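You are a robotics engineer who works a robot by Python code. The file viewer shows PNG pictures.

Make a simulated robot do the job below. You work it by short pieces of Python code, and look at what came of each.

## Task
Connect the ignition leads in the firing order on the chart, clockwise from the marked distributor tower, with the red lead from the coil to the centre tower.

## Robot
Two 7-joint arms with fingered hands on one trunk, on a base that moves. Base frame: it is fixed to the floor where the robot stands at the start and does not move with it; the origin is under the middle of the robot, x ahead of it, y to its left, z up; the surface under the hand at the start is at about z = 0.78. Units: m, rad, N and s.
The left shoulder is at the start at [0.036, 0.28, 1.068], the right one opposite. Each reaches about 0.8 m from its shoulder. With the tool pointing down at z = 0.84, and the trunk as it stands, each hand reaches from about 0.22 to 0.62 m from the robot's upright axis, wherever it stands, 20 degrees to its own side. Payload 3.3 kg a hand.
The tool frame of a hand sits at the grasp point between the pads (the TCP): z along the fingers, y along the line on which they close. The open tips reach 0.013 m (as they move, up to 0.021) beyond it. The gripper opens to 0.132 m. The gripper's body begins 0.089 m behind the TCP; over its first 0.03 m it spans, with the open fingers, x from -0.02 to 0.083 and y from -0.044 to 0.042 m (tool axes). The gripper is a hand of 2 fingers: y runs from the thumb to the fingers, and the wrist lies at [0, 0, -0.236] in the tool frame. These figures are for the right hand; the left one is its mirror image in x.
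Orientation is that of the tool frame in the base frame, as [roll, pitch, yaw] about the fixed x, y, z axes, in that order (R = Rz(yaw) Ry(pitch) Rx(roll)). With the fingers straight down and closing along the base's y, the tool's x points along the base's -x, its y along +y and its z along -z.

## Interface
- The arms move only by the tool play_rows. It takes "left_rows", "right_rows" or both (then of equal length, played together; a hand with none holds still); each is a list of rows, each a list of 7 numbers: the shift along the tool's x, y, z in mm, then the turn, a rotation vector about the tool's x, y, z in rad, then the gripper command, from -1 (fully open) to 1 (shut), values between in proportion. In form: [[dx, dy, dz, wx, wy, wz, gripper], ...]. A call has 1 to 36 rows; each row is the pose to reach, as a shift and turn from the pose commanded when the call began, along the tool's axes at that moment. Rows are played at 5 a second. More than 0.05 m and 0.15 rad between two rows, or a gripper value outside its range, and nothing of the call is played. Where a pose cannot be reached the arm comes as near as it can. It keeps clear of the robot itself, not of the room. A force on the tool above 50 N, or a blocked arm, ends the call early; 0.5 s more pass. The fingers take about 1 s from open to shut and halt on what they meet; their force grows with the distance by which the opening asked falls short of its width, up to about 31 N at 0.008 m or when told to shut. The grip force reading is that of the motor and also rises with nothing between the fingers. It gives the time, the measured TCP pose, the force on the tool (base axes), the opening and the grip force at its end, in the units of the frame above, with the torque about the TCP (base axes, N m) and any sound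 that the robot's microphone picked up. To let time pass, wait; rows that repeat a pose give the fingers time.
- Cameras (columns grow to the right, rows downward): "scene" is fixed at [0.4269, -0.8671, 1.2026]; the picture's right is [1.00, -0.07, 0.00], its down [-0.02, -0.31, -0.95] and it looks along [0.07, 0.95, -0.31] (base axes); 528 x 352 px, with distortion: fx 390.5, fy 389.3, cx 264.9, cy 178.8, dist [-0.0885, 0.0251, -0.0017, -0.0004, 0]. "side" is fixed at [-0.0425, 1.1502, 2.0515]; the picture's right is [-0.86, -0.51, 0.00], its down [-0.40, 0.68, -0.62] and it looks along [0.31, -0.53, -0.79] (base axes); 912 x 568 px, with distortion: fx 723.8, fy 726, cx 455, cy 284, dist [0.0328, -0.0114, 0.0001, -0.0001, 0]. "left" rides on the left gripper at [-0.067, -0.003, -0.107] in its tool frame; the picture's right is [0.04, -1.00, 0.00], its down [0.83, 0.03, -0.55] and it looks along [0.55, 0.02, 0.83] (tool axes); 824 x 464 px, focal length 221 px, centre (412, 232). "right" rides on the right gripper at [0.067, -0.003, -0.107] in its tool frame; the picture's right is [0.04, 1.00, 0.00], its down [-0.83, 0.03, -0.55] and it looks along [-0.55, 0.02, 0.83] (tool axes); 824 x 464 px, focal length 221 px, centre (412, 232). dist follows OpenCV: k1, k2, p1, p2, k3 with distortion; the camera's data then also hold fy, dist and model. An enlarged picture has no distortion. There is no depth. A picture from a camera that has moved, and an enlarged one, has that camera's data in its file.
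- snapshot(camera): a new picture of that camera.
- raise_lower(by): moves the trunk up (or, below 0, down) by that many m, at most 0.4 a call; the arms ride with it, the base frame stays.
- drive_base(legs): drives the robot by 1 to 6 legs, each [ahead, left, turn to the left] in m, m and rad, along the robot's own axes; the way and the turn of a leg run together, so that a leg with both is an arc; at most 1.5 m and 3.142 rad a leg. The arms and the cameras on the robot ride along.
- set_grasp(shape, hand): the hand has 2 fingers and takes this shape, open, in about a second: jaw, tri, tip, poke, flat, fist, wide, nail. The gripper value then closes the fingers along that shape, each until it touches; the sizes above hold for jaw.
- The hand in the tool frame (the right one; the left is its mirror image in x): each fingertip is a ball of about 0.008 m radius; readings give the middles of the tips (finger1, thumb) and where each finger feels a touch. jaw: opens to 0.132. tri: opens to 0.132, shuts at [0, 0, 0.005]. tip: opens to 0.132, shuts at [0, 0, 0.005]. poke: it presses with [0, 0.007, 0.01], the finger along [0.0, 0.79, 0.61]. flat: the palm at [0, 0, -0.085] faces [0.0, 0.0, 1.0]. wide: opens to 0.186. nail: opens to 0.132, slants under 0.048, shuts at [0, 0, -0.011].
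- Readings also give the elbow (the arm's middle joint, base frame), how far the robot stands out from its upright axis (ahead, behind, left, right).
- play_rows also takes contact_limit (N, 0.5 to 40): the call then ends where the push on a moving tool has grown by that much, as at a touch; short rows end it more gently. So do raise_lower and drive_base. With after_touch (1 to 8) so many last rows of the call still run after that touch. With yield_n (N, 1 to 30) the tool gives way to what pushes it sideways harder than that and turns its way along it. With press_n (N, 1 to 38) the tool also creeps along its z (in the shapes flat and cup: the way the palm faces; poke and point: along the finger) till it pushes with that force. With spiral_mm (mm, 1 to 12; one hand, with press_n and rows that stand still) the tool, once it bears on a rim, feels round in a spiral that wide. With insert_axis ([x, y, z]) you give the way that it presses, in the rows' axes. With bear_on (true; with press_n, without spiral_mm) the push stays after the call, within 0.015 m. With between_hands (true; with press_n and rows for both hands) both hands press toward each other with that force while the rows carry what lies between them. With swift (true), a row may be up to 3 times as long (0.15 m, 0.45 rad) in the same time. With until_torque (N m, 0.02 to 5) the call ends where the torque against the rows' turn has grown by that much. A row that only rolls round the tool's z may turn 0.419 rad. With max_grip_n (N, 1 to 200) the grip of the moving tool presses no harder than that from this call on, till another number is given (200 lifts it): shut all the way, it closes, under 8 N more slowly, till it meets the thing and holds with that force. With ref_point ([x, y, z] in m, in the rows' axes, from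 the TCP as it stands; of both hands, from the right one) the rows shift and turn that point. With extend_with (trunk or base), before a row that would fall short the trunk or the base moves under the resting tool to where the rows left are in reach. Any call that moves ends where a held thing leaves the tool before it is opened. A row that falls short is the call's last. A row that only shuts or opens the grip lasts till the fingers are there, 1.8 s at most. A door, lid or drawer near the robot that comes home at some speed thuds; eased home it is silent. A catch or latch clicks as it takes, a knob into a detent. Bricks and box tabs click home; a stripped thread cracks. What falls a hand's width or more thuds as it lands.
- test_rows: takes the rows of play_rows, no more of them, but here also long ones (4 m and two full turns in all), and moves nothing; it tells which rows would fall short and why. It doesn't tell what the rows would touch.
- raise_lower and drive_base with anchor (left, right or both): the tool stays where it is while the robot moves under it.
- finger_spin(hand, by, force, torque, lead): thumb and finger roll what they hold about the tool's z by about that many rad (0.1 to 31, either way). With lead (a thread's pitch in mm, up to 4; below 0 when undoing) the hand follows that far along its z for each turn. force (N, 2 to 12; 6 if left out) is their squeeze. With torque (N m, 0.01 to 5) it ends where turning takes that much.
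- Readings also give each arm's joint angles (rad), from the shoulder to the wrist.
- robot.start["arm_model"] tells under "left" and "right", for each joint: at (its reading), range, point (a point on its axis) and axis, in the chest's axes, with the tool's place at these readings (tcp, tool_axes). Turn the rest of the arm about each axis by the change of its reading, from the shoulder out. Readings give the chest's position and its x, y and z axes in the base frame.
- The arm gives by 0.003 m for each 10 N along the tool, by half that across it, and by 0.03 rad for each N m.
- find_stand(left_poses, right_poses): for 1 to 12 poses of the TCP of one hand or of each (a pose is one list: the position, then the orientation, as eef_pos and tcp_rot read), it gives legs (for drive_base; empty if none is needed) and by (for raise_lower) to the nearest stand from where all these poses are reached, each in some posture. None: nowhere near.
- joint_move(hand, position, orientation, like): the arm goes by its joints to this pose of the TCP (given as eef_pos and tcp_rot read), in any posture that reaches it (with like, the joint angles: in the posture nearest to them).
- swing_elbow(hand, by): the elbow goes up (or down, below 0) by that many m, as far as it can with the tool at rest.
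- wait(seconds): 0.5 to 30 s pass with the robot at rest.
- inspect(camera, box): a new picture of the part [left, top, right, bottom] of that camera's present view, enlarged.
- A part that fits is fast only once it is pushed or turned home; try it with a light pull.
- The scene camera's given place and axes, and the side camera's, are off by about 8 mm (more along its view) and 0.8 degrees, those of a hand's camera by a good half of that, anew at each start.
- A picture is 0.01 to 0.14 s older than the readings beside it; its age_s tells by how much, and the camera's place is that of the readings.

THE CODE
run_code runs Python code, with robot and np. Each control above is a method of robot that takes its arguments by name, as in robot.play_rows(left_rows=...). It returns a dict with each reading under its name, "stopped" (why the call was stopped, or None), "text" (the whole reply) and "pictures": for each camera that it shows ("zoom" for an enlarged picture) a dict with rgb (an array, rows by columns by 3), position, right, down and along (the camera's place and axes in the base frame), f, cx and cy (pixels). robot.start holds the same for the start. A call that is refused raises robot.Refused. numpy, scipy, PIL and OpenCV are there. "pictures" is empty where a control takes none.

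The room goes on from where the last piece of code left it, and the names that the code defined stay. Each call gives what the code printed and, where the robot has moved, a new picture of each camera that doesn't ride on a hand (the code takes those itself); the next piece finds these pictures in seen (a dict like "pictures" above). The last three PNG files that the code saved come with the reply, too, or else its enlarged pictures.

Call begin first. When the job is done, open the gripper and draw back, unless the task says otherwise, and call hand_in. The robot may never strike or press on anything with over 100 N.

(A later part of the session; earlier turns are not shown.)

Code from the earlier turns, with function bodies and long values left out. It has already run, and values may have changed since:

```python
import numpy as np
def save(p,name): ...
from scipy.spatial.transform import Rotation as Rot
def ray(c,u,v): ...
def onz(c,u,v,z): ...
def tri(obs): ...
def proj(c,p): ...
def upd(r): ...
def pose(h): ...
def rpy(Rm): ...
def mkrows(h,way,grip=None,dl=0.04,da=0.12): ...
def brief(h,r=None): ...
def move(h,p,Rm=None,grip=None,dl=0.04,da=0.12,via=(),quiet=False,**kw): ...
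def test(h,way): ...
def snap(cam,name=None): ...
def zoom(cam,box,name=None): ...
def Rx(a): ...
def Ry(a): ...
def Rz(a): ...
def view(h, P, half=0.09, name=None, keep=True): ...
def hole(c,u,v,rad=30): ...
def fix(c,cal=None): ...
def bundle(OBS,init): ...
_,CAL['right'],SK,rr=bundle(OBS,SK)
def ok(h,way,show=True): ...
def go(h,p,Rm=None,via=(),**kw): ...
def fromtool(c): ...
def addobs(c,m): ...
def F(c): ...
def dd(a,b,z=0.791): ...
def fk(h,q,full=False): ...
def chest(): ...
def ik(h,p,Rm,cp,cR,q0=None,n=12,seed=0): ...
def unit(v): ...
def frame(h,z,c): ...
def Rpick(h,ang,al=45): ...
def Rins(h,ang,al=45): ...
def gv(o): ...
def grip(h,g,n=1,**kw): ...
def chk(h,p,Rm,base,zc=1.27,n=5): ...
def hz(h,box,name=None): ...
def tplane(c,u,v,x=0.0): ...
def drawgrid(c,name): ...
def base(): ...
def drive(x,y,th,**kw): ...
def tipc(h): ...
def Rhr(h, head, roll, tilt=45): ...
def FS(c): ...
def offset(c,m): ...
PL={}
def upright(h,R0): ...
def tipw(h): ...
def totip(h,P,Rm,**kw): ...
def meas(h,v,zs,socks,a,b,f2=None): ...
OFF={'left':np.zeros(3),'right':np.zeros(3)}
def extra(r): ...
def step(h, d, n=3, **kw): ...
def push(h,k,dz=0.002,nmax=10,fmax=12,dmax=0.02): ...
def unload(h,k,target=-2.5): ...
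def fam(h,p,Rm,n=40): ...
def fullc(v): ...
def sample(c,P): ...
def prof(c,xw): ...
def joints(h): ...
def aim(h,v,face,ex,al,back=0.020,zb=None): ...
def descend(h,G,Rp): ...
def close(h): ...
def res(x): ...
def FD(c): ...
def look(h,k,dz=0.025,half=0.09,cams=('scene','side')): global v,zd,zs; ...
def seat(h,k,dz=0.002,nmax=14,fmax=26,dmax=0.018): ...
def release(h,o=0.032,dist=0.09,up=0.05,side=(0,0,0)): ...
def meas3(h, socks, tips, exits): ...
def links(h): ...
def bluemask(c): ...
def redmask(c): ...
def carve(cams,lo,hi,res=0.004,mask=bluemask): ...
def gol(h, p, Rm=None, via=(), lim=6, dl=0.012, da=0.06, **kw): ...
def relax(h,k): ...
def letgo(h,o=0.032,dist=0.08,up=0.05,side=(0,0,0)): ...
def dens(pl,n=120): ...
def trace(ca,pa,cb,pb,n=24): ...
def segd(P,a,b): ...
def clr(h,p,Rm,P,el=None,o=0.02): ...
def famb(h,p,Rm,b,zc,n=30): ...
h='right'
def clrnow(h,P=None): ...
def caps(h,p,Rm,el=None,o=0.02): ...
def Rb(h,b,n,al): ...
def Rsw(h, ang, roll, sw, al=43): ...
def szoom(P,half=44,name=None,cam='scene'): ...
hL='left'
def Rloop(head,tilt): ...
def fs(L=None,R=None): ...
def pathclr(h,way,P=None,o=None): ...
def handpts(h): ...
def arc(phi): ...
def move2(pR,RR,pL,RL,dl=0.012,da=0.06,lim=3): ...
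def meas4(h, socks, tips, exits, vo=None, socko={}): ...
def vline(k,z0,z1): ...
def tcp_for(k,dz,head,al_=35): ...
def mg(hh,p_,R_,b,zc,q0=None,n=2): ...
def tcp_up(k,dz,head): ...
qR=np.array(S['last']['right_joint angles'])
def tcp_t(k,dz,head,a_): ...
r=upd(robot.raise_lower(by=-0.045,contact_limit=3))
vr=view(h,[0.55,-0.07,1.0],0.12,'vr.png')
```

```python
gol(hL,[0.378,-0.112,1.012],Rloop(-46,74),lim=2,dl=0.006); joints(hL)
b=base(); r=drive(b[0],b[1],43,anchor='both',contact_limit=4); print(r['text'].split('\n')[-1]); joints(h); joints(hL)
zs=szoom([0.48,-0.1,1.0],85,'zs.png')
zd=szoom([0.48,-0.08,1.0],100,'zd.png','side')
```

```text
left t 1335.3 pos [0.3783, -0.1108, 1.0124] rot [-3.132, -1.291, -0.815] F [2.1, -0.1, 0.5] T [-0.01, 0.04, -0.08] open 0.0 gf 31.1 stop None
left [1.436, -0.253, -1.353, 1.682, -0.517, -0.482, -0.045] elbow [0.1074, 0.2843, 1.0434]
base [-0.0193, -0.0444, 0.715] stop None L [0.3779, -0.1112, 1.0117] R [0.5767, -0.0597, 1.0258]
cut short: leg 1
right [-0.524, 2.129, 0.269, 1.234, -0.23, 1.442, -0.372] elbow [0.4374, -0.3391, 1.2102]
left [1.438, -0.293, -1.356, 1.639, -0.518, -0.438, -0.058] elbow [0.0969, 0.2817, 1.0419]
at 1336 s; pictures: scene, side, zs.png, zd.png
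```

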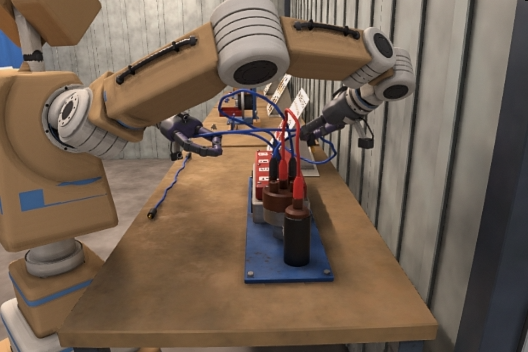

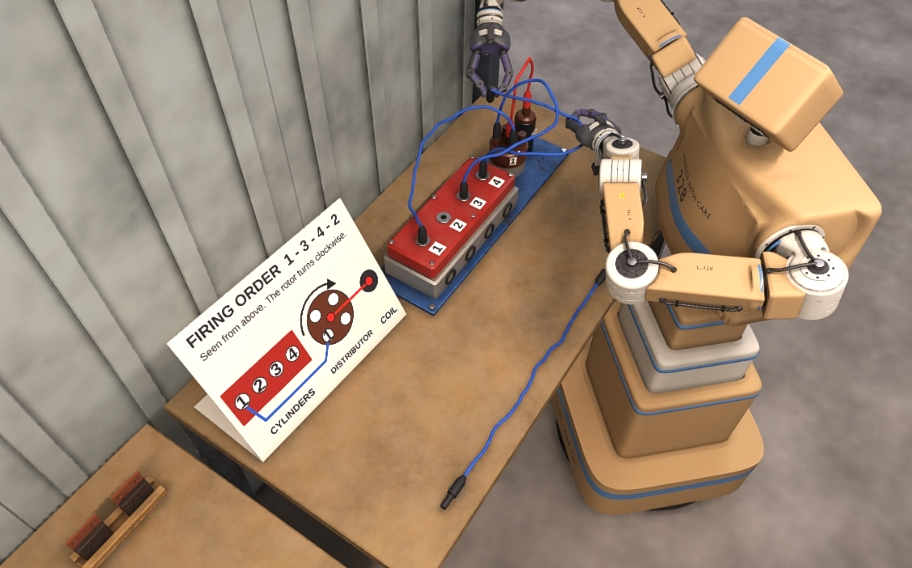

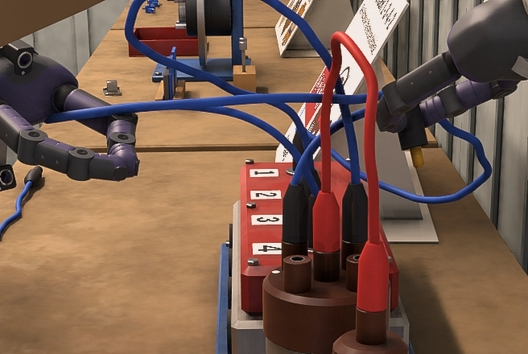

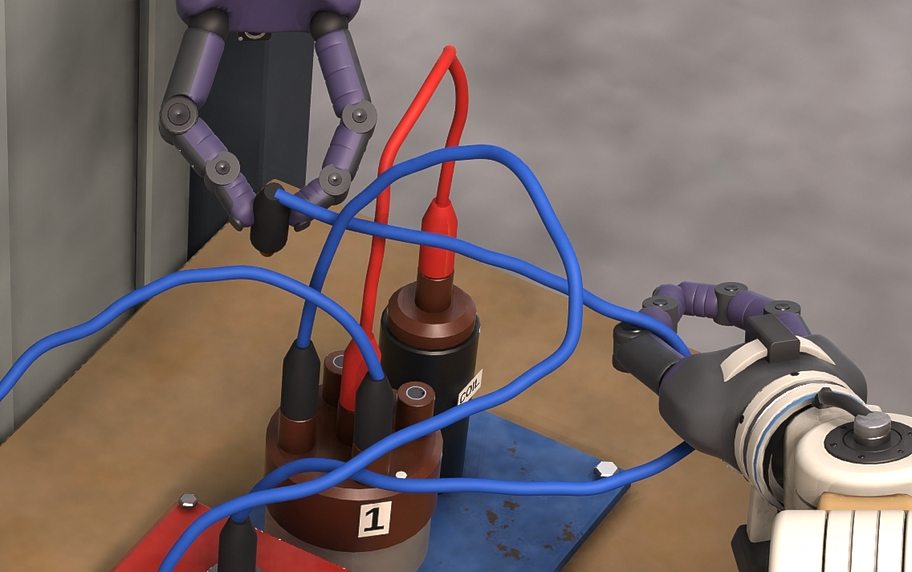

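```python
gol(hL,[0.388,-0.108,1.008],Rloop(-46,74),lim=2,dl=0.006); joints(hL)
v=view(h,[0.56,-0.07,1.0],0.12,'vr.png')
zs=szoom([0.56,-0.07,1.0],44,'zs.png')
vl=view(hL,[0.56,-0.07,1.0],0.09,'vl.png',keep=False)
print(proj(F(v),tipw(h)),proj(FS(zs),tipw(h)-OFF[h]),proj(F(vl),tipw(h)-OFF[h]+OFF[hL]))
```

```text
left t 1337.3 pos [0.3882, -0.1083, 1.0068] rot [3.138, -1.287, -0.799] F [-0.1, 0.5, -0.2] T [0.0, 0.02, -0.02] open 0.0 gf 31.0 stop None
left [1.433, -0.298, -1.365, 1.593, -0.501, -0.407, -0.087] elbow [0.096, 0.2813, 1.0415]
[344.2086 185.1629] [336.6718 180.6593] [478.6224 175.6212]
at 1337 s; pictures: scene, side, vr.png, zs.png, vl.png
```

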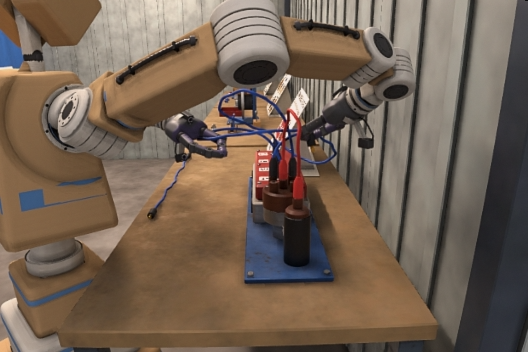

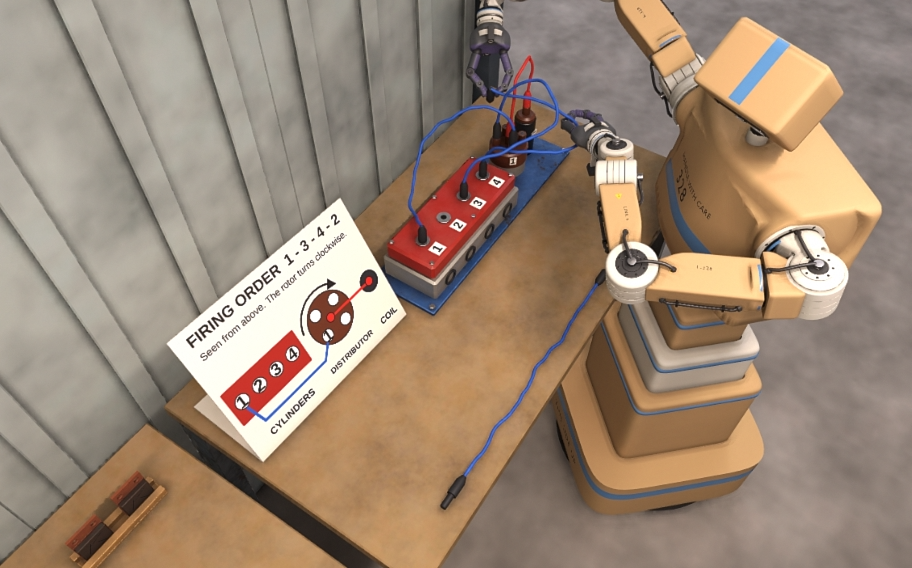

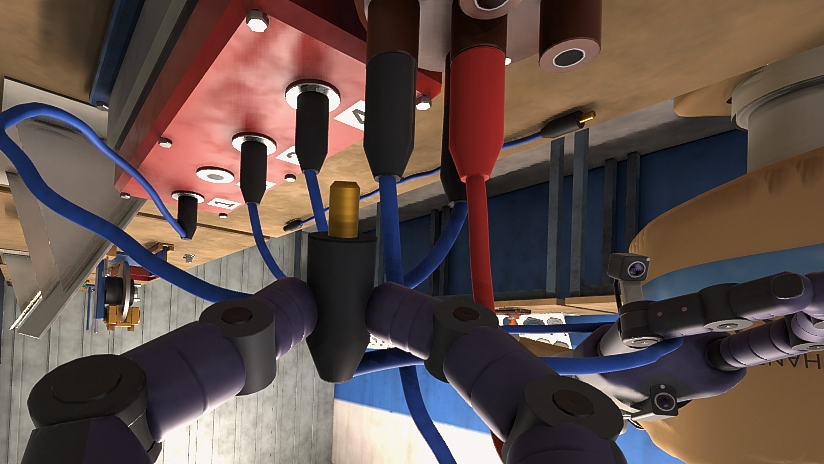

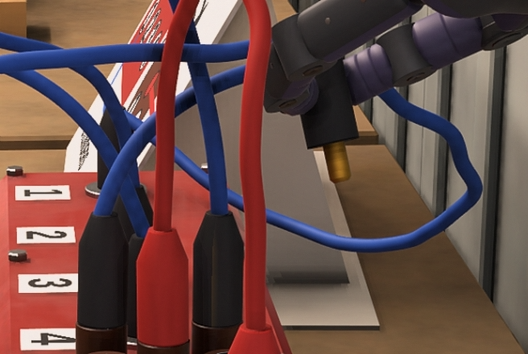

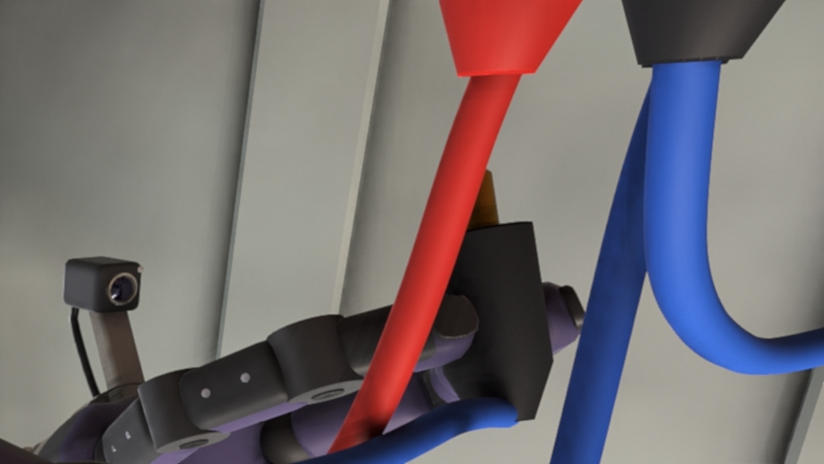

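```python
tp=meas4(h,{'T2':(569,57)},dict(h=(344,184),s=(341,180),o=(476,172)),dict(h=(336,377),o=(516,418)),vo=vl)
for hd in (129,132):
    W=[([0.572,-0.074,0.99],tcp_up('T4',0,hd)[1]),tcp_up('T4',0.015,hd),tcp_up('T4',-0.018,hd)]
    pathclr(h,W); print(hd,ok(h,W))
    p_,R_=W[-1]; print(p_-0.236*R_[:,2],mg(h,p_,R_,(-0.0193,-0.0444,41),1.0935,qR,1)[:2])
```

```text
off [ 0.0034  0.0007 -0.0016] other [-0.0011  0.0024 -0.0018] tip [ 0.5786 -0.0665  0.993 ] axis [ 0.1984 -0.3158 -0.9278] len 0.0544 res [ 0.4 -0.3  0.4  0.7  0.6 -0.4  0.  -0.3  0.2  0.7  0.5  0.7  0.  -0.3 -0.2 -0.4 -0.2  0.4] 
 tool {'tip': array([0.0332, 0.0001, 0.013 ]), 'ax': array([ 0.9742, -0.005 ,  0.2257])} al 13.041662192742907
path clearance [(0.034, 'fmid'), (0.014, 'fprox'), (0.013, 'fprox')]
right hand would fall short: row 4 (row 4: joint 1 at its end (1 is at the shoulder); short by 0.01 m and 0.0 rad; another posture of the arm reaches the last pose; with extend_with the robot looks for a place from which the rows are in reach)
right fingertips at the last pose, as now bent (base frame): [[0.531, -0.087, 0.947], [0.553, -0.07, 0.947]]
129 False
[ 0.6892 -0.259   1.0009] (-1, None)
path clearance [(0.036, 'fmid'), (0.016, 'fprox'), (0.015, 'fprox')]
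right hand would fall short: row 2, 4 (row 2: joint 1 at its end (1 is at the shoulder); short by 0.004 m and 0.035 rad; another posture of the arm reaches the last pose; with extend_with the robot looks for a place from which the rows are in reach)
right fingertips at the last pose, as now bent (base frame): [[0.532, -0.087, 0.947], [0.552, -0.07, 0.947]]
132 False
[ 0.6985 -0.251   1.0009] (-1, None)
at 1337 s; pictures: scene, side
```

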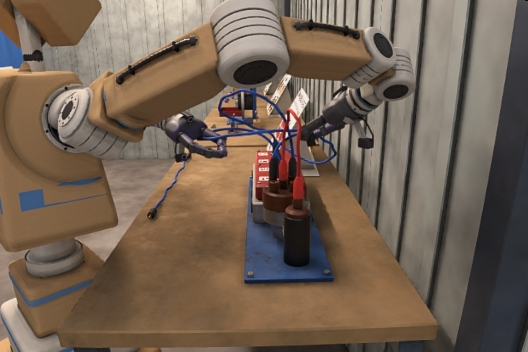

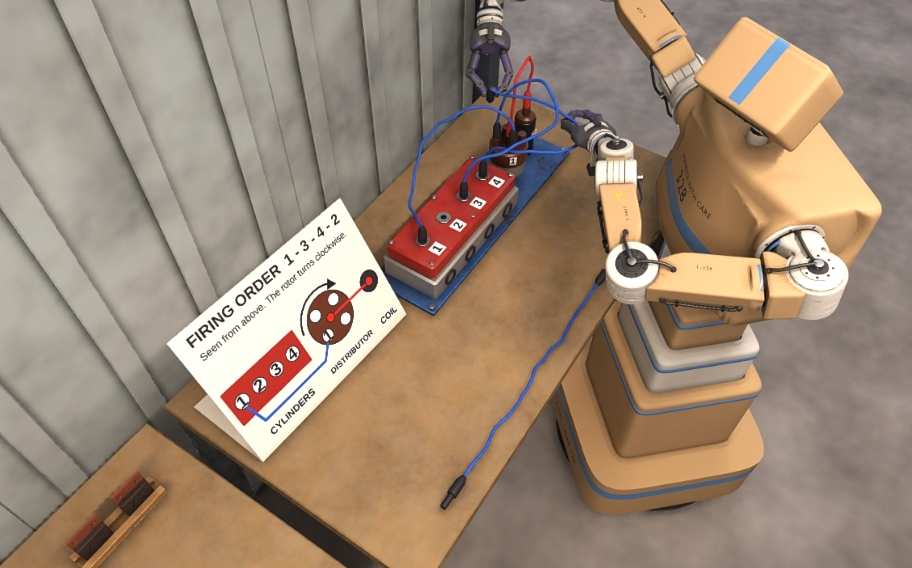

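```python
R1=Rins(h,129,18)
W=[([0.572,-0.074,0.99],R1),tcp_t('T4',0.015,129,18),tcp_t('T4',-0.018,129,18)]
pathclr(h,W); print(ok(h,W))
gol(h,[0.568,-0.072,0.992],R1,lim=3,dl=0.006,da=0.04); joints(h); print(chest()[0])
v=view(h,SK['T4']+[0.01,0,0.03],0.1,'vr.png')
zs=szoom([0.54,-0.08,0.99],55,'zs.png')
zd=szoom([0.53,-0.08,0.99],80,'zd.png','side')
```

```text
path clearance [(0.034, 'fprox'), (0.016, 'fprox'), (0.015, 'fprox')]
True
right t 1339.6 pos [0.5679, -0.0729, 0.9917] rot [-3.136, 1.255, -0.888] F [0.5, -0.3, 0.8] T [-0.02, 0.03, 0.01] open 0.0173 gf 31.1 stop None
right [-1.052, 1.979, 0.738, 1.035, -0.115, 1.681, -0.424] elbow [0.4633, -0.3403, 1.1296]
[-0.005  -0.0338  1.0936]
at 1340 s; pictures: scene, side, vr.png, zs.png, zd.png
```

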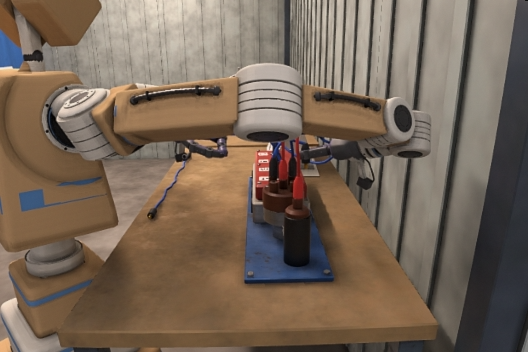

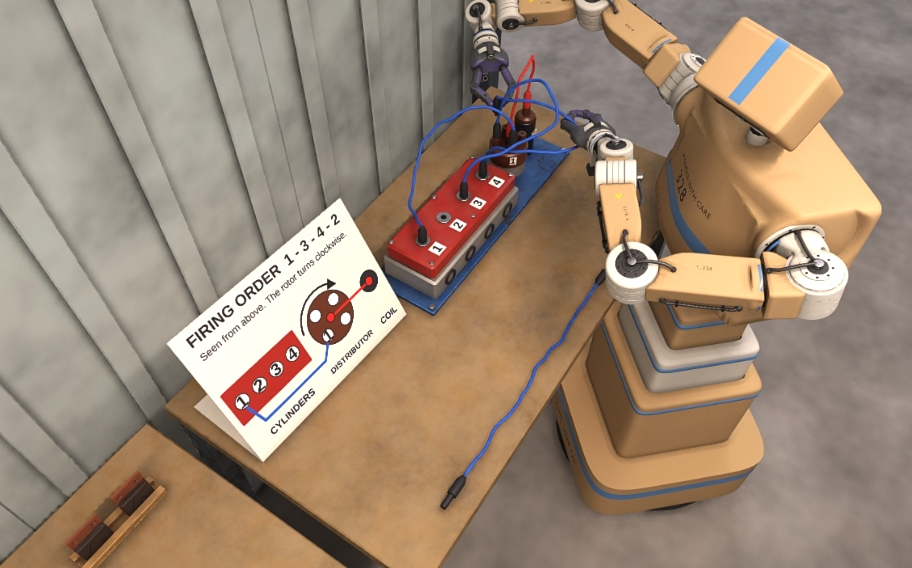

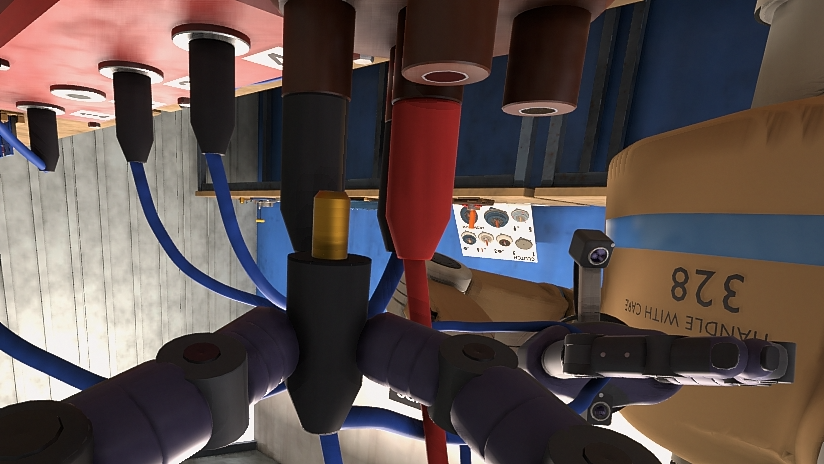

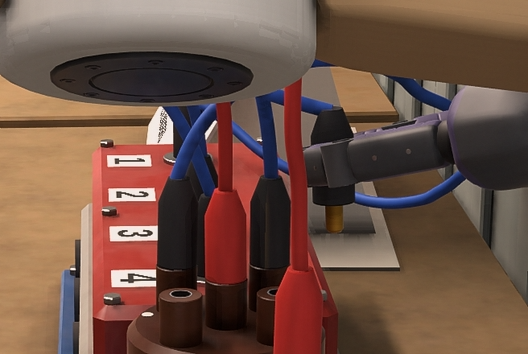

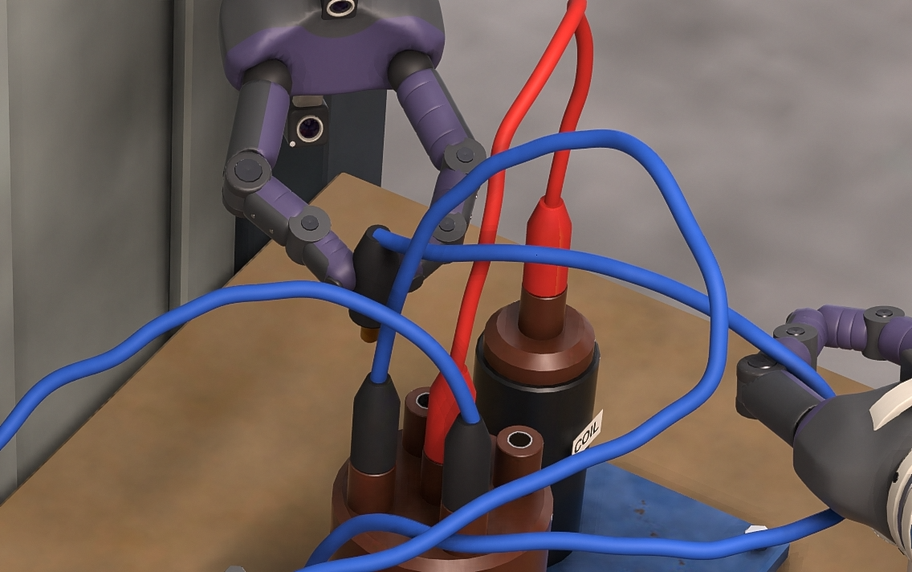

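```python
tp=meas4(h,{'T4':(445,76),'T2':(539,111)},dict(h=(331,193),s=(334,231),d=(369,339)),dict(h=(322,428),s=(331,110),d=(377,232)))
R1=Rins(h,129,18)
W=[tcp_t('T4',0.012,129,18)]; pathclr(h,W)
gol(h,*W[0],lim=3,dl=0.004,da=0.04); joints(h)
v=view(h,SK['T4']+[0.0,0,0.025],0.08,'vr.png')
zs=szoom([0.535,-0.08,0.96],44,'zs.png')
zd=szoom([0.53,-0.08,0.97],76,'zd.png','side')
```

```text
off [ 0.0026  0.0005 -0.0025] other [-0.0011  0.0024 -0.0018] tip [ 0.5631 -0.0704  0.9579] axis [ 0.0381 -0.03   -0.9988] len 0.0551 res [-0.3 -0.1 -0.3  0.   0.   0.   0.5  0.6 -0.2 -0.6 -0.1 -0.2 -0.1 -0.2  0.2 -0.2 -0.3  0.1  0.8 -0.2  1.1  0.7] 
 tool {'tip': array([ 0.0334, -0.0001,  0.0148]), 'ax': array([ 0.9641, -0.0091,  0.2653])} al 15.385118030593011
path clearance [(0.015, 'fprox')]
right t 1341.5 pos [0.5422, -0.0804, 0.9782] rot [-3.135, 1.258, -0.882] F [1.6, -0.1, 0.1] T [0.0, 0.03, 0.0] open 0.0174 gf 30.5 stop None
right [-0.902, 1.908, 0.567, 1.222, -0.093, 1.587, -0.442] elbow [0.4499, -0.3665, 1.1332]
at 1342 s; pictures: scene, side, vr.png, zs.png, zd.png
```

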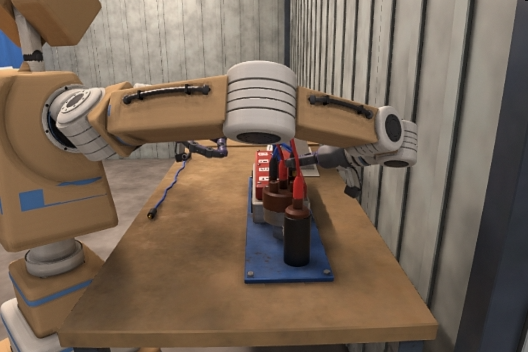

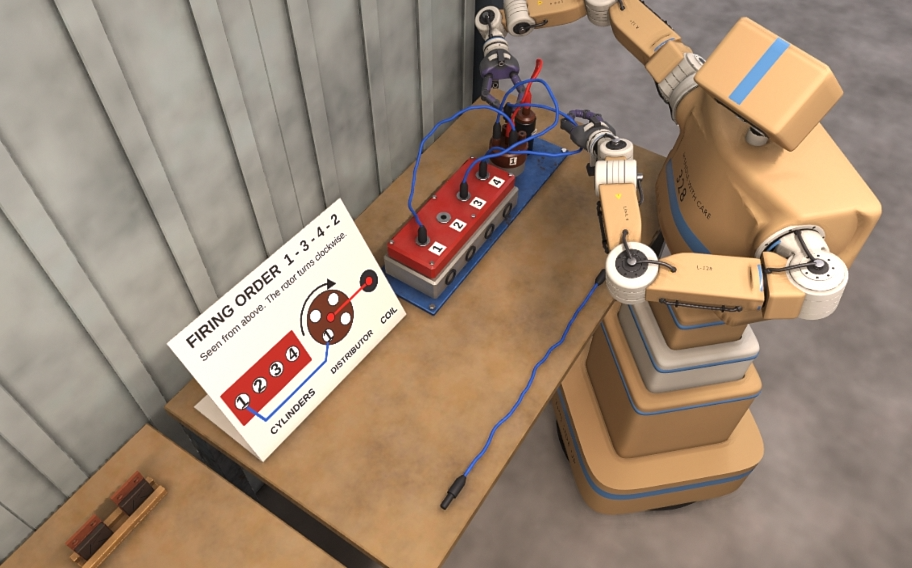

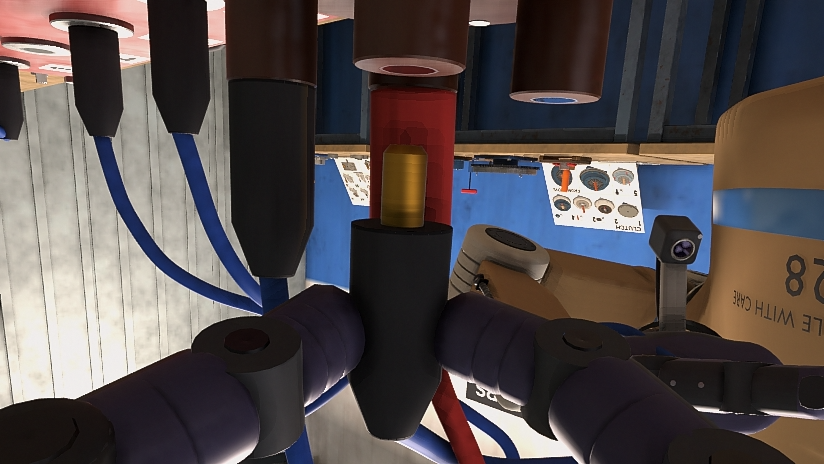

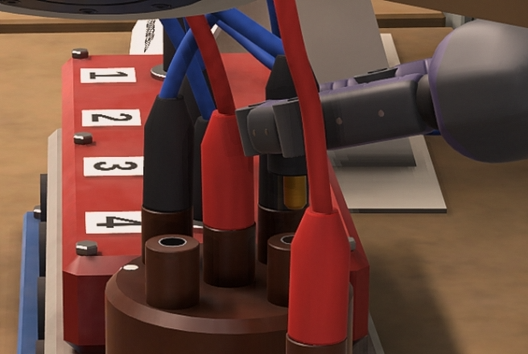

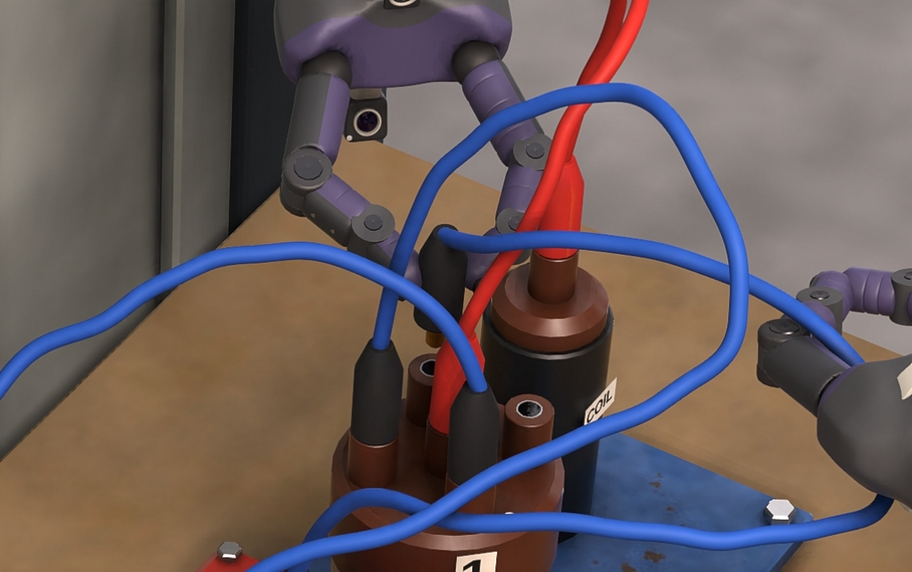

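```python
tp=meas4(h,{'T4':(409,68),'T2':(554,99)},dict(h=(405,147),s=(295,207),d=(434,343)),dict(h=(392,433),d=(441,231)))
print('tip-hole',(tp-SK['T4'])*1000)
Ri=upright(h,pose(h)[1]); print('tilt corr',np.degrees(Rot.from_matrix(Ri@pose(h)[1].T).as_rotvec()))
print(ok(h,[(SK['T4']+OFF[h]+[0,0,0.004]-Ri@PL[h]['tip'],Ri),(SK['T4']+OFF[h]+[0,0,-0.021]-Ri@PL[h]['tip'],Ri)]))
```

```text
off [ 0.0026 -0.0005 -0.0025] other [-0.0011  0.0024 -0.0018] tip [ 0.5375 -0.0774  0.9444] axis [-0.025   0.0325 -0.9992] len 0.053 res [ 0.  -0.3  0.   0.   0.   0.  -0.2  0.6  0.7 -0.2 -0.2 -0.3 -0.  -0.3  0.4 -0.2 -0.5 -0.4  0.8 -0.6] 
 tool {'tip': array([0.0335, 0.0001, 0.0143]), 'ax': array([0.9381, 0.001 , 0.3465])} al 20.271142624186112
tip-hole [ 0.1124 -0.0512 12.4839]
tilt corr [-1.861  -1.4356  0.    ]
True
at 1342 s; pictures: scene, side
```

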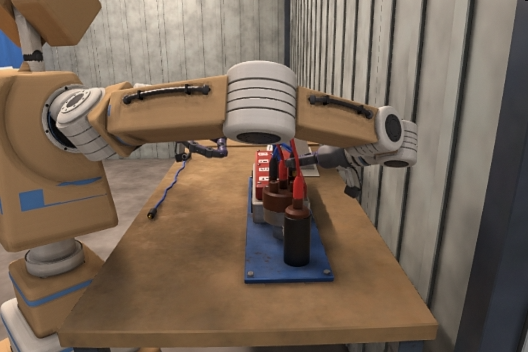

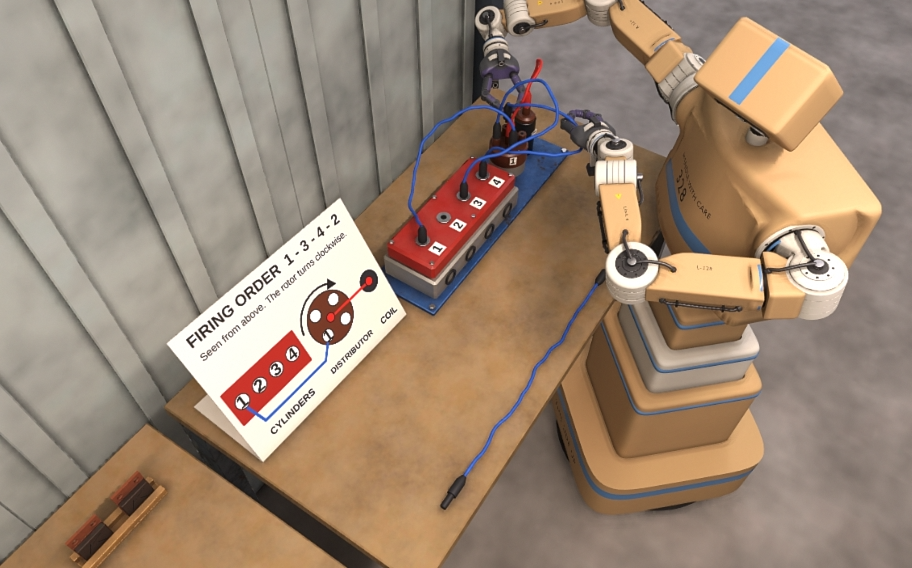

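```python
R1=pose(h)[1]
gol(h,SK['T4']+OFF[h]+[0,0,0.003]-R1@PL[h]['tip'],R1,lim=3,dl=0.003)
print((SK['T4']+OFF[h]-tipw(h))*1000)
push(h,'T4',0.002,4,5,0.004)
v=view(h,SK['T4']+[0.0,0,0.015],0.08,'vr.png')
zd=szoom([0.53,-0.08,0.96],76,'zd.png','side')
```

```text
right t 1342.6 pos [0.5422, -0.0797, 0.9673] rot [-3.135, 1.258, -0.88] F [0.1, 0.4, 0.1] T [0.01, -0.03, 0.02] open 0.0173 gf 30.3 stop None
[-0.1074 -0.6446 -1.5839]
[ 0.2 -0.1 -0.8] [-0.24  0.65  0.68] 0.0173 None []
[-0.3 -1.1  0.9] [-0.24  0.38  0.73] 0.0173 None []
[-0.2 -0.3  2.4] [-0.89  0.53  1.73] 0.0174 None []
[-0.1 -2.2  4.7] [-0.37  1.17  4.35] 0.0174 None []
at 1346 s; pictures: scene, side, vr.png, zd.png
```

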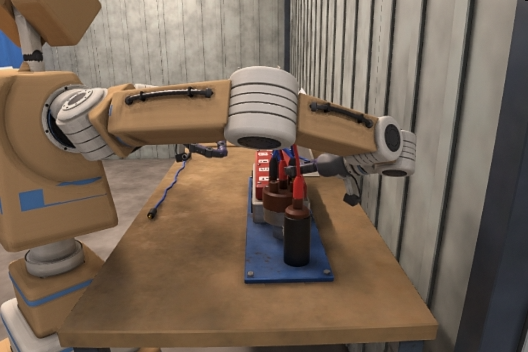

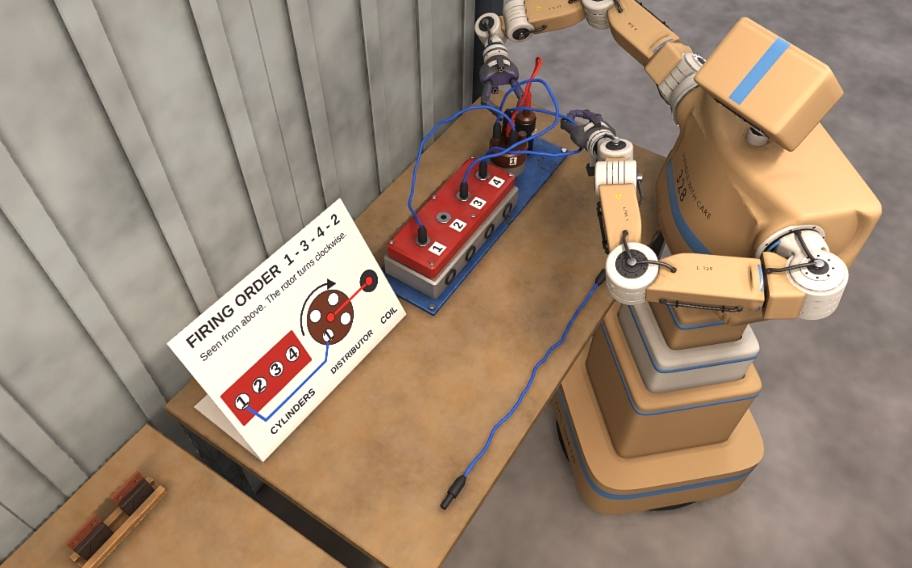

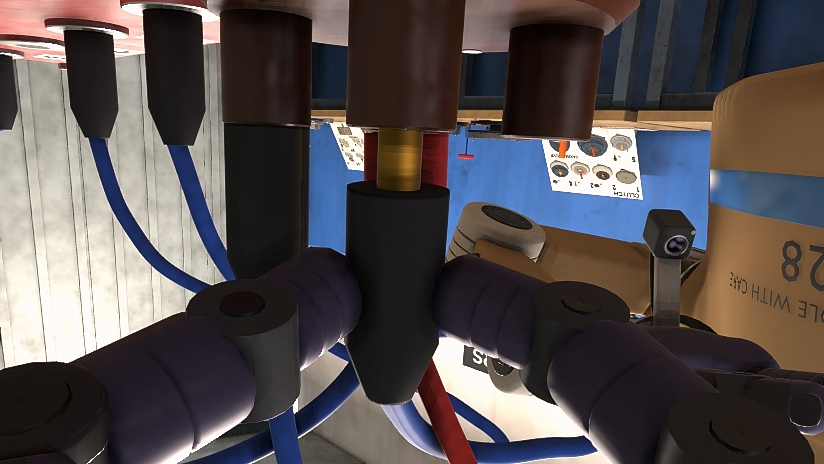

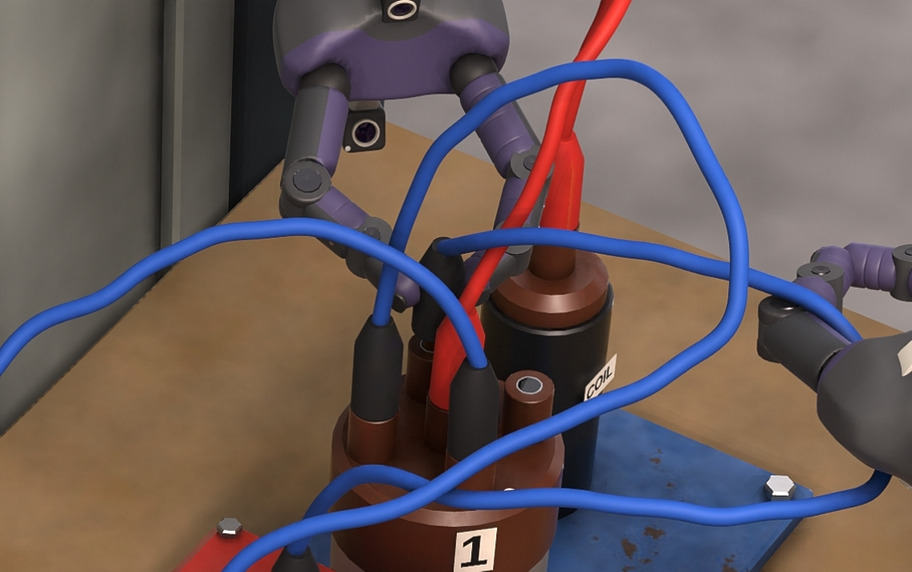

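```python
step(h,[0,-0.001,0])
sn=seat(h,'T4',0.002,12,24,0.018); print(sn); joints(h)
v=view(h,SK['T4']+[0.0,0,0.01],0.08,'vr.png')
zs=szoom([0.535,-0.08,0.95],44,'zs.png')
```

```text
[-0.3 -0.   6. ] [-0.13  1.77  4.84] 0.0174 None []
[ 0.  -0.7  7.2] [-0.5   1.58  6.17] 0.0174 None []
[-0.4 -0.8  8.7] [-0.62  0.78  8.87] 0.0174 None []
[0.2 0.7 9.7] [-0.02  1.25 13.95] 0.0174 None []
[-0.3  0.4 11.4] [-0.28  1.42 16.1 ] 0.0174 None []
[-0.3  0.3 11.8] [ 0.41  0.2  18.66] 0.0174 None []
[-1.4  1.  15.2] [ 0.64  1.55 16.44] 0.0174 None ['heard: snap']
[-1.4  0.8 15.5] [ 0.81  0.81 19.71] 0.0174 None []
True
right [-1.051, 1.908, 0.644, 1.19, -0.056, 1.581, -0.482] elbow [0.4542, -0.3605, 1.1193]
at 1352 s; pictures: scene, side, vr.png, zs.png
```

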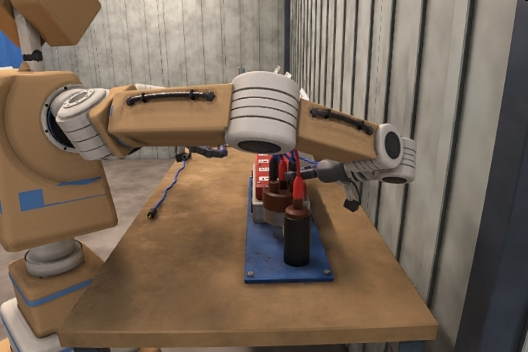

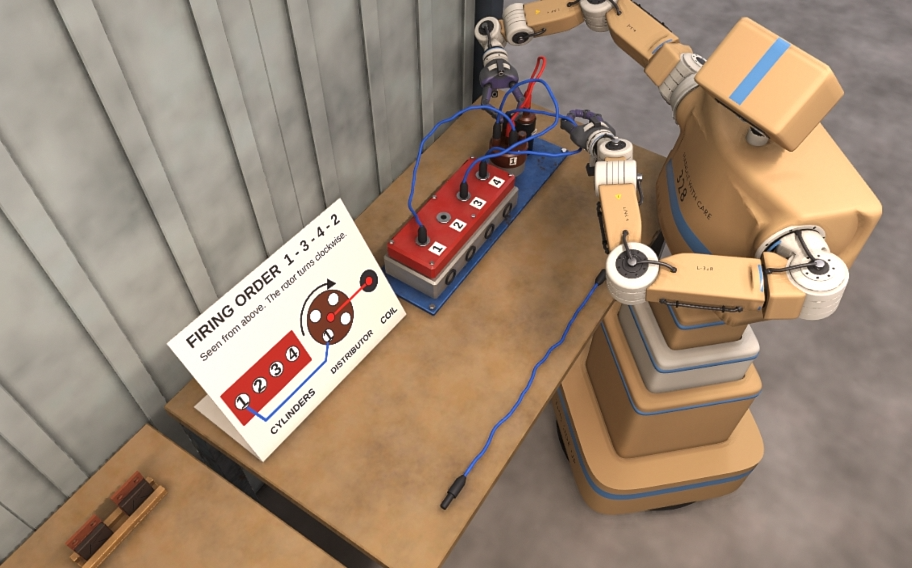

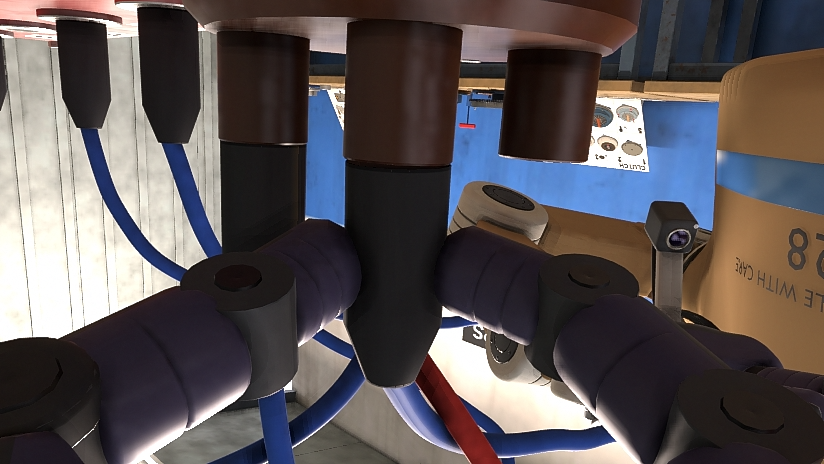

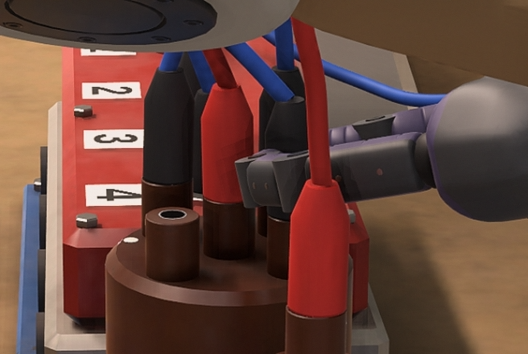

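```python
relax(h,'T4')
def cyl(P,r,z0,z1,n=14,m=7): return np.array([[P[0]+r*np.cos(a),P[1]+r*np.sin(a),z] for a in np.linspace(0,2*np.pi,n,endpoint=False) for z in np.linspace(z0,z1,m)])
FAT=np.vstack([cyl(SK[k],0.0095,0.905,0.965) for k in ('T1','T3','T4','C','coil')]+[cyl(SK[k],0.005,0.965,0.976,8,2) for k in ('T1','T3','T4','C','coil')]+[cyl(SK['coil'],0.026,0.8,0.912)])
p,Rm=pose(h); print(p)
for o in (0.026,0.03,0.034):
  print(o,sorted((b,a) for a,b in clr(h,p,Rm,FAT+OFF[h],None,o).items())[:4])
  for d in ([0.02,-0.004,0.003],[0.02,-0.008,0.003],[0.02,-0.012,0.003],[0.02,-0.016,0.003]):
    d=np.array(d); out=[]
    for s in (0.25,0.5,0.75,1,1.5,2): out.append(min((b,a) for a,b in clr(h,p+d*s,Rm,FAT+OFF[h],None,o).items()))
    print('   ',d,out)
```

```text
[-1.5  1.  15.2] [0.55, 0.28, 12.15] []
[-1.5  1.1 14.8] [-0.4, 0.18, 4.42] []
[-1.1  0.1 14. ] [-0.01, 0.05, 0.8] []
[ 0.5432 -0.0804  0.9517]
0.026 [(0.003, 'ftip'), (0.004, 'fprox'), (0.004, 'ttip'), (0.008, 'fmid')]
    [ 0.02  -0.004  0.003] [(-0.001, 'ftip'), (-0.002, 'ftip'), (-0.002, 'ftip'), (-0.001, 'ftip'), (0.005, 'ftip'), (0.014, 'ftip')]
    [ 0.02  -0.008  0.003] [(0.0, 'ftip'), (-0.001, 'ftip'), (0.0, 'ftip'), (0.003, 'ftip'), (0.01, 'fprox'), (0.018, 'fmid')]
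    [ 0.02  -0.012  0.003] [(0.001, 'ftip'), (0.001, 'ftip'), (0.002, 'fmid'), (0.002, 'fprox'), (0.008, 'fmid'), (0.016, 'fmid')]
    [ 0.02  -0.016  0.003] [(0.002, 'fprox'), (0.0, 'fprox'), (-0.001, 'fmid'), (0.0, 'fprox'), (0.006, 'fprox'), (0.015, 'fmid')]
0.03 [(0.004, 'fprox'), (0.005, 'ftip'), (0.006, 'ttip'), (0.008, 'fmid')]
    [ 0.02  -0.004  0.003] [(0.001, 'ftip'), (-0.0, 'ftip'), (-0.001, 'ftip'), (-0.0, 'ftip'), (0.005, 'ftip'), (0.013, 'ftip')]
    [ 0.02  -0.008  0.003] [(0.002, 'ftip'), (0.001, 'ftip'), (0.002, 'ftip'), (0.004, 'fprox'), (0.01, 'fmid'), (0.017, 'fprox')]
    [ 0.02  -0.012  0.003] [(0.003, 'fprox'), (0.002, 'fmid'), (0.001, 'fprox'), (0.002, 'fmid'), (0.007, 'fprox'), (0.016, 'fmid')]
    [ 0.02  -0.016  0.003] [(0.002, 'fprox'), (0.0, 'fmid'), (-0.001, 'fmid'), (0.0, 'fmid'), (0.006, 'fmid'), (0.014, 'fmid')]
0.034 [(0.003, 'fprox'), (0.007, 'fmid'), (0.007, 'ftip'), (0.008, 'ttip')]
    [ 0.02  -0.004  0.003] [(0.003, 'ftip'), (0.001, 'ftip'), (0.0, 'ftip'), (0.001, 'ftip'), (0.006, 'ftip'), (0.013, 'ftip')]
    [ 0.02  -0.008  0.003] [(0.003, 'fprox'), (0.003, 'fprox'), (0.003, 'fprox'), (0.004, 'fmid'), (0.009, 'fprox'), (0.017, 'fmid')]
    [ 0.02  -0.012  0.003] [(0.002, 'fprox'), (0.001, 'fprox'), (0.001, 'fmid'), (0.001, 'fprox'), (0.007, 'fmid'), (0.015, 'fmid')]
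    [ 0.02  -0.016  0.003] [(0.001, 'fprox'), (-0.001, 'fprox'), (-0.002, 'fprox'), (-0.001, 'fprox'), (0.005, 'fmid'), (0.013, 'fmid')]
at 1354 s; pictures: scene, side
```

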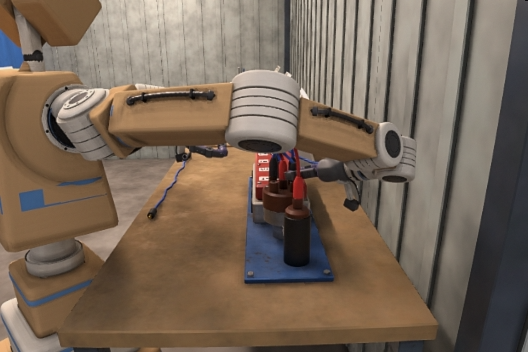

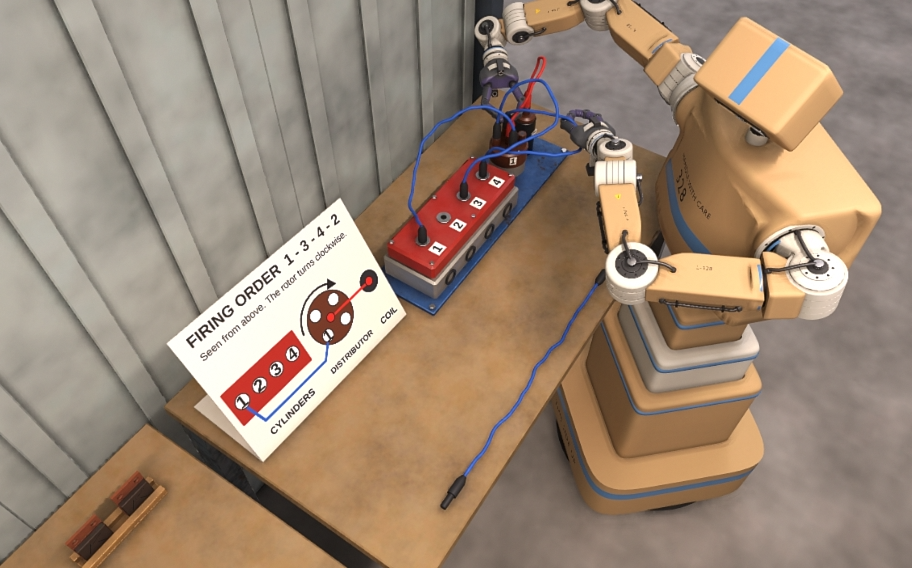

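```python
grip(h,gv(0.034),2)
p,Rm=pose(h)
W=[(p+[0.002,-0.001,0.016],Rm),(p+[0.022,-0.008,0.028],Rm),(p+[0.042,-0.010,0.05],Rins(h,126,26))]
pathclr(h,W,FAT+OFF[h]); print(ok(h,W))
gol(h,*W[2],via=W[:2],lim=3,dl=0.005,da=0.04); joints(h)
v=view(h,SK['T4']+[0.0,0,0.02],0.1,'vr.png')
zd=szoom([0.5,-0.08,1.0],90,'zd.png','side')
```

```text
right t 1355.1 pos [0.543, -0.0803, 0.9516] rot [-3.136, 1.258, -0.881] F [0.3, 0.0, 0.5] T [0.01, 0.01, 0.02] open 0.034 gf 0.1 stop None
  tips [[0.0001, 0.025, 0.0056], [0.0003, -0.0251, 0.0048]]
path clearance [(0.003, 'fprox'), (0.005, 'ftip'), (0.01, 'ftip')]
True
right t 1359.4 pos [0.5846, -0.0915, 1.003] rot [-3.14, 1.116, -0.946] F [0.4, 0.4, 0.2] T [0.03, -0.04, 0.03] open 0.0339 gf 0.0 stop None
right [-0.798, 2.021, 0.44, 1.037, -0.068, 1.655, -0.377] elbow [0.4555, -0.3454, 1.1595]
at 1359 s; pictures: scene, side, vr.png, zd.png
```

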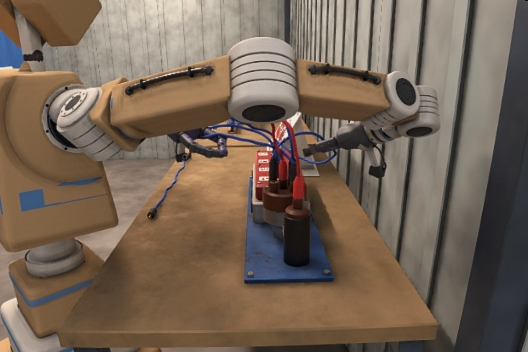

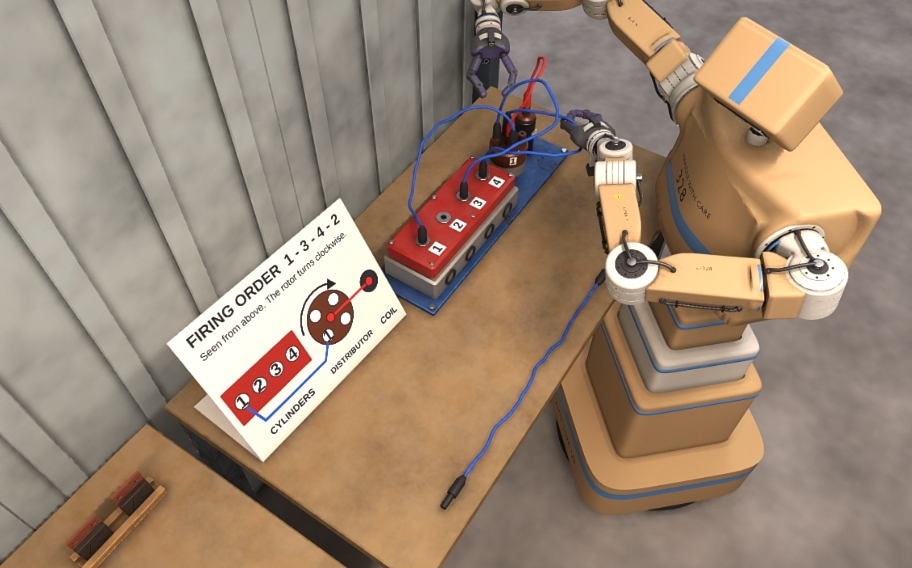

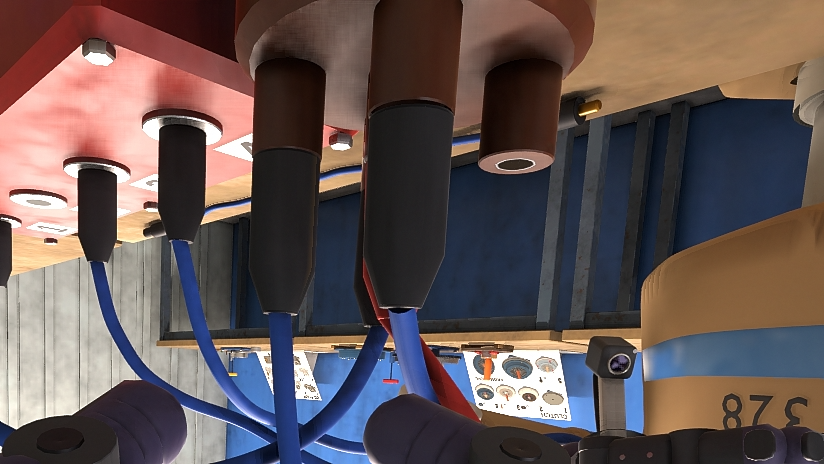

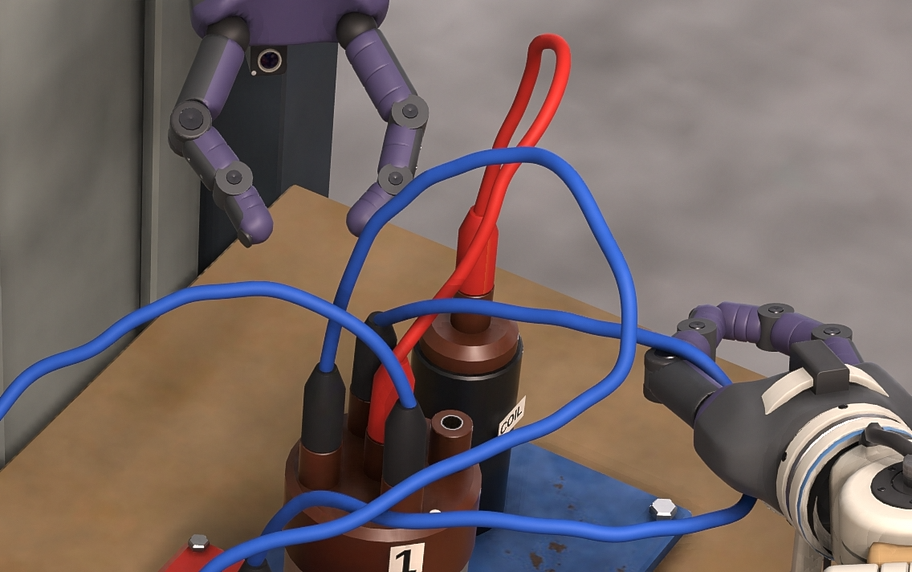

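```python
W=[([0.59,-0.095,1.09],Rins(h,120,35)),([0.57,-0.12,1.2],Rins(h,105,40))]
pathclr(h,W); print(ok(h,W))
gol(h,*W[1],via=W[:1],lim=3); joints(h)
vr=view(h,[0.49,-0.06,1.0],0.2,'vr.png')
zs=szoom([0.47,-0.08,1.0],70,'zs.png')
cl=snap(hL,'cl.png')
```

```text
path clearance [(0.023, 'fmid'), (0.031, 'fmid')]
True
right t 1368.5 pos [0.5706, -0.1184, 1.2011] rot [3.136, 0.87, -1.315] F [-0.2, -0.3, -0.4] T [0.01, 0.01, 0.02] open 0.0339 gf 0.1 stop None
right [-0.005, 2.328, 0.016, 1.133, -0.337, 1.618, -0.058] elbow [0.3627, -0.3605, 1.2891]
at 1369 s; pictures: scene, side, vr.png, zs.png, cl.png
```

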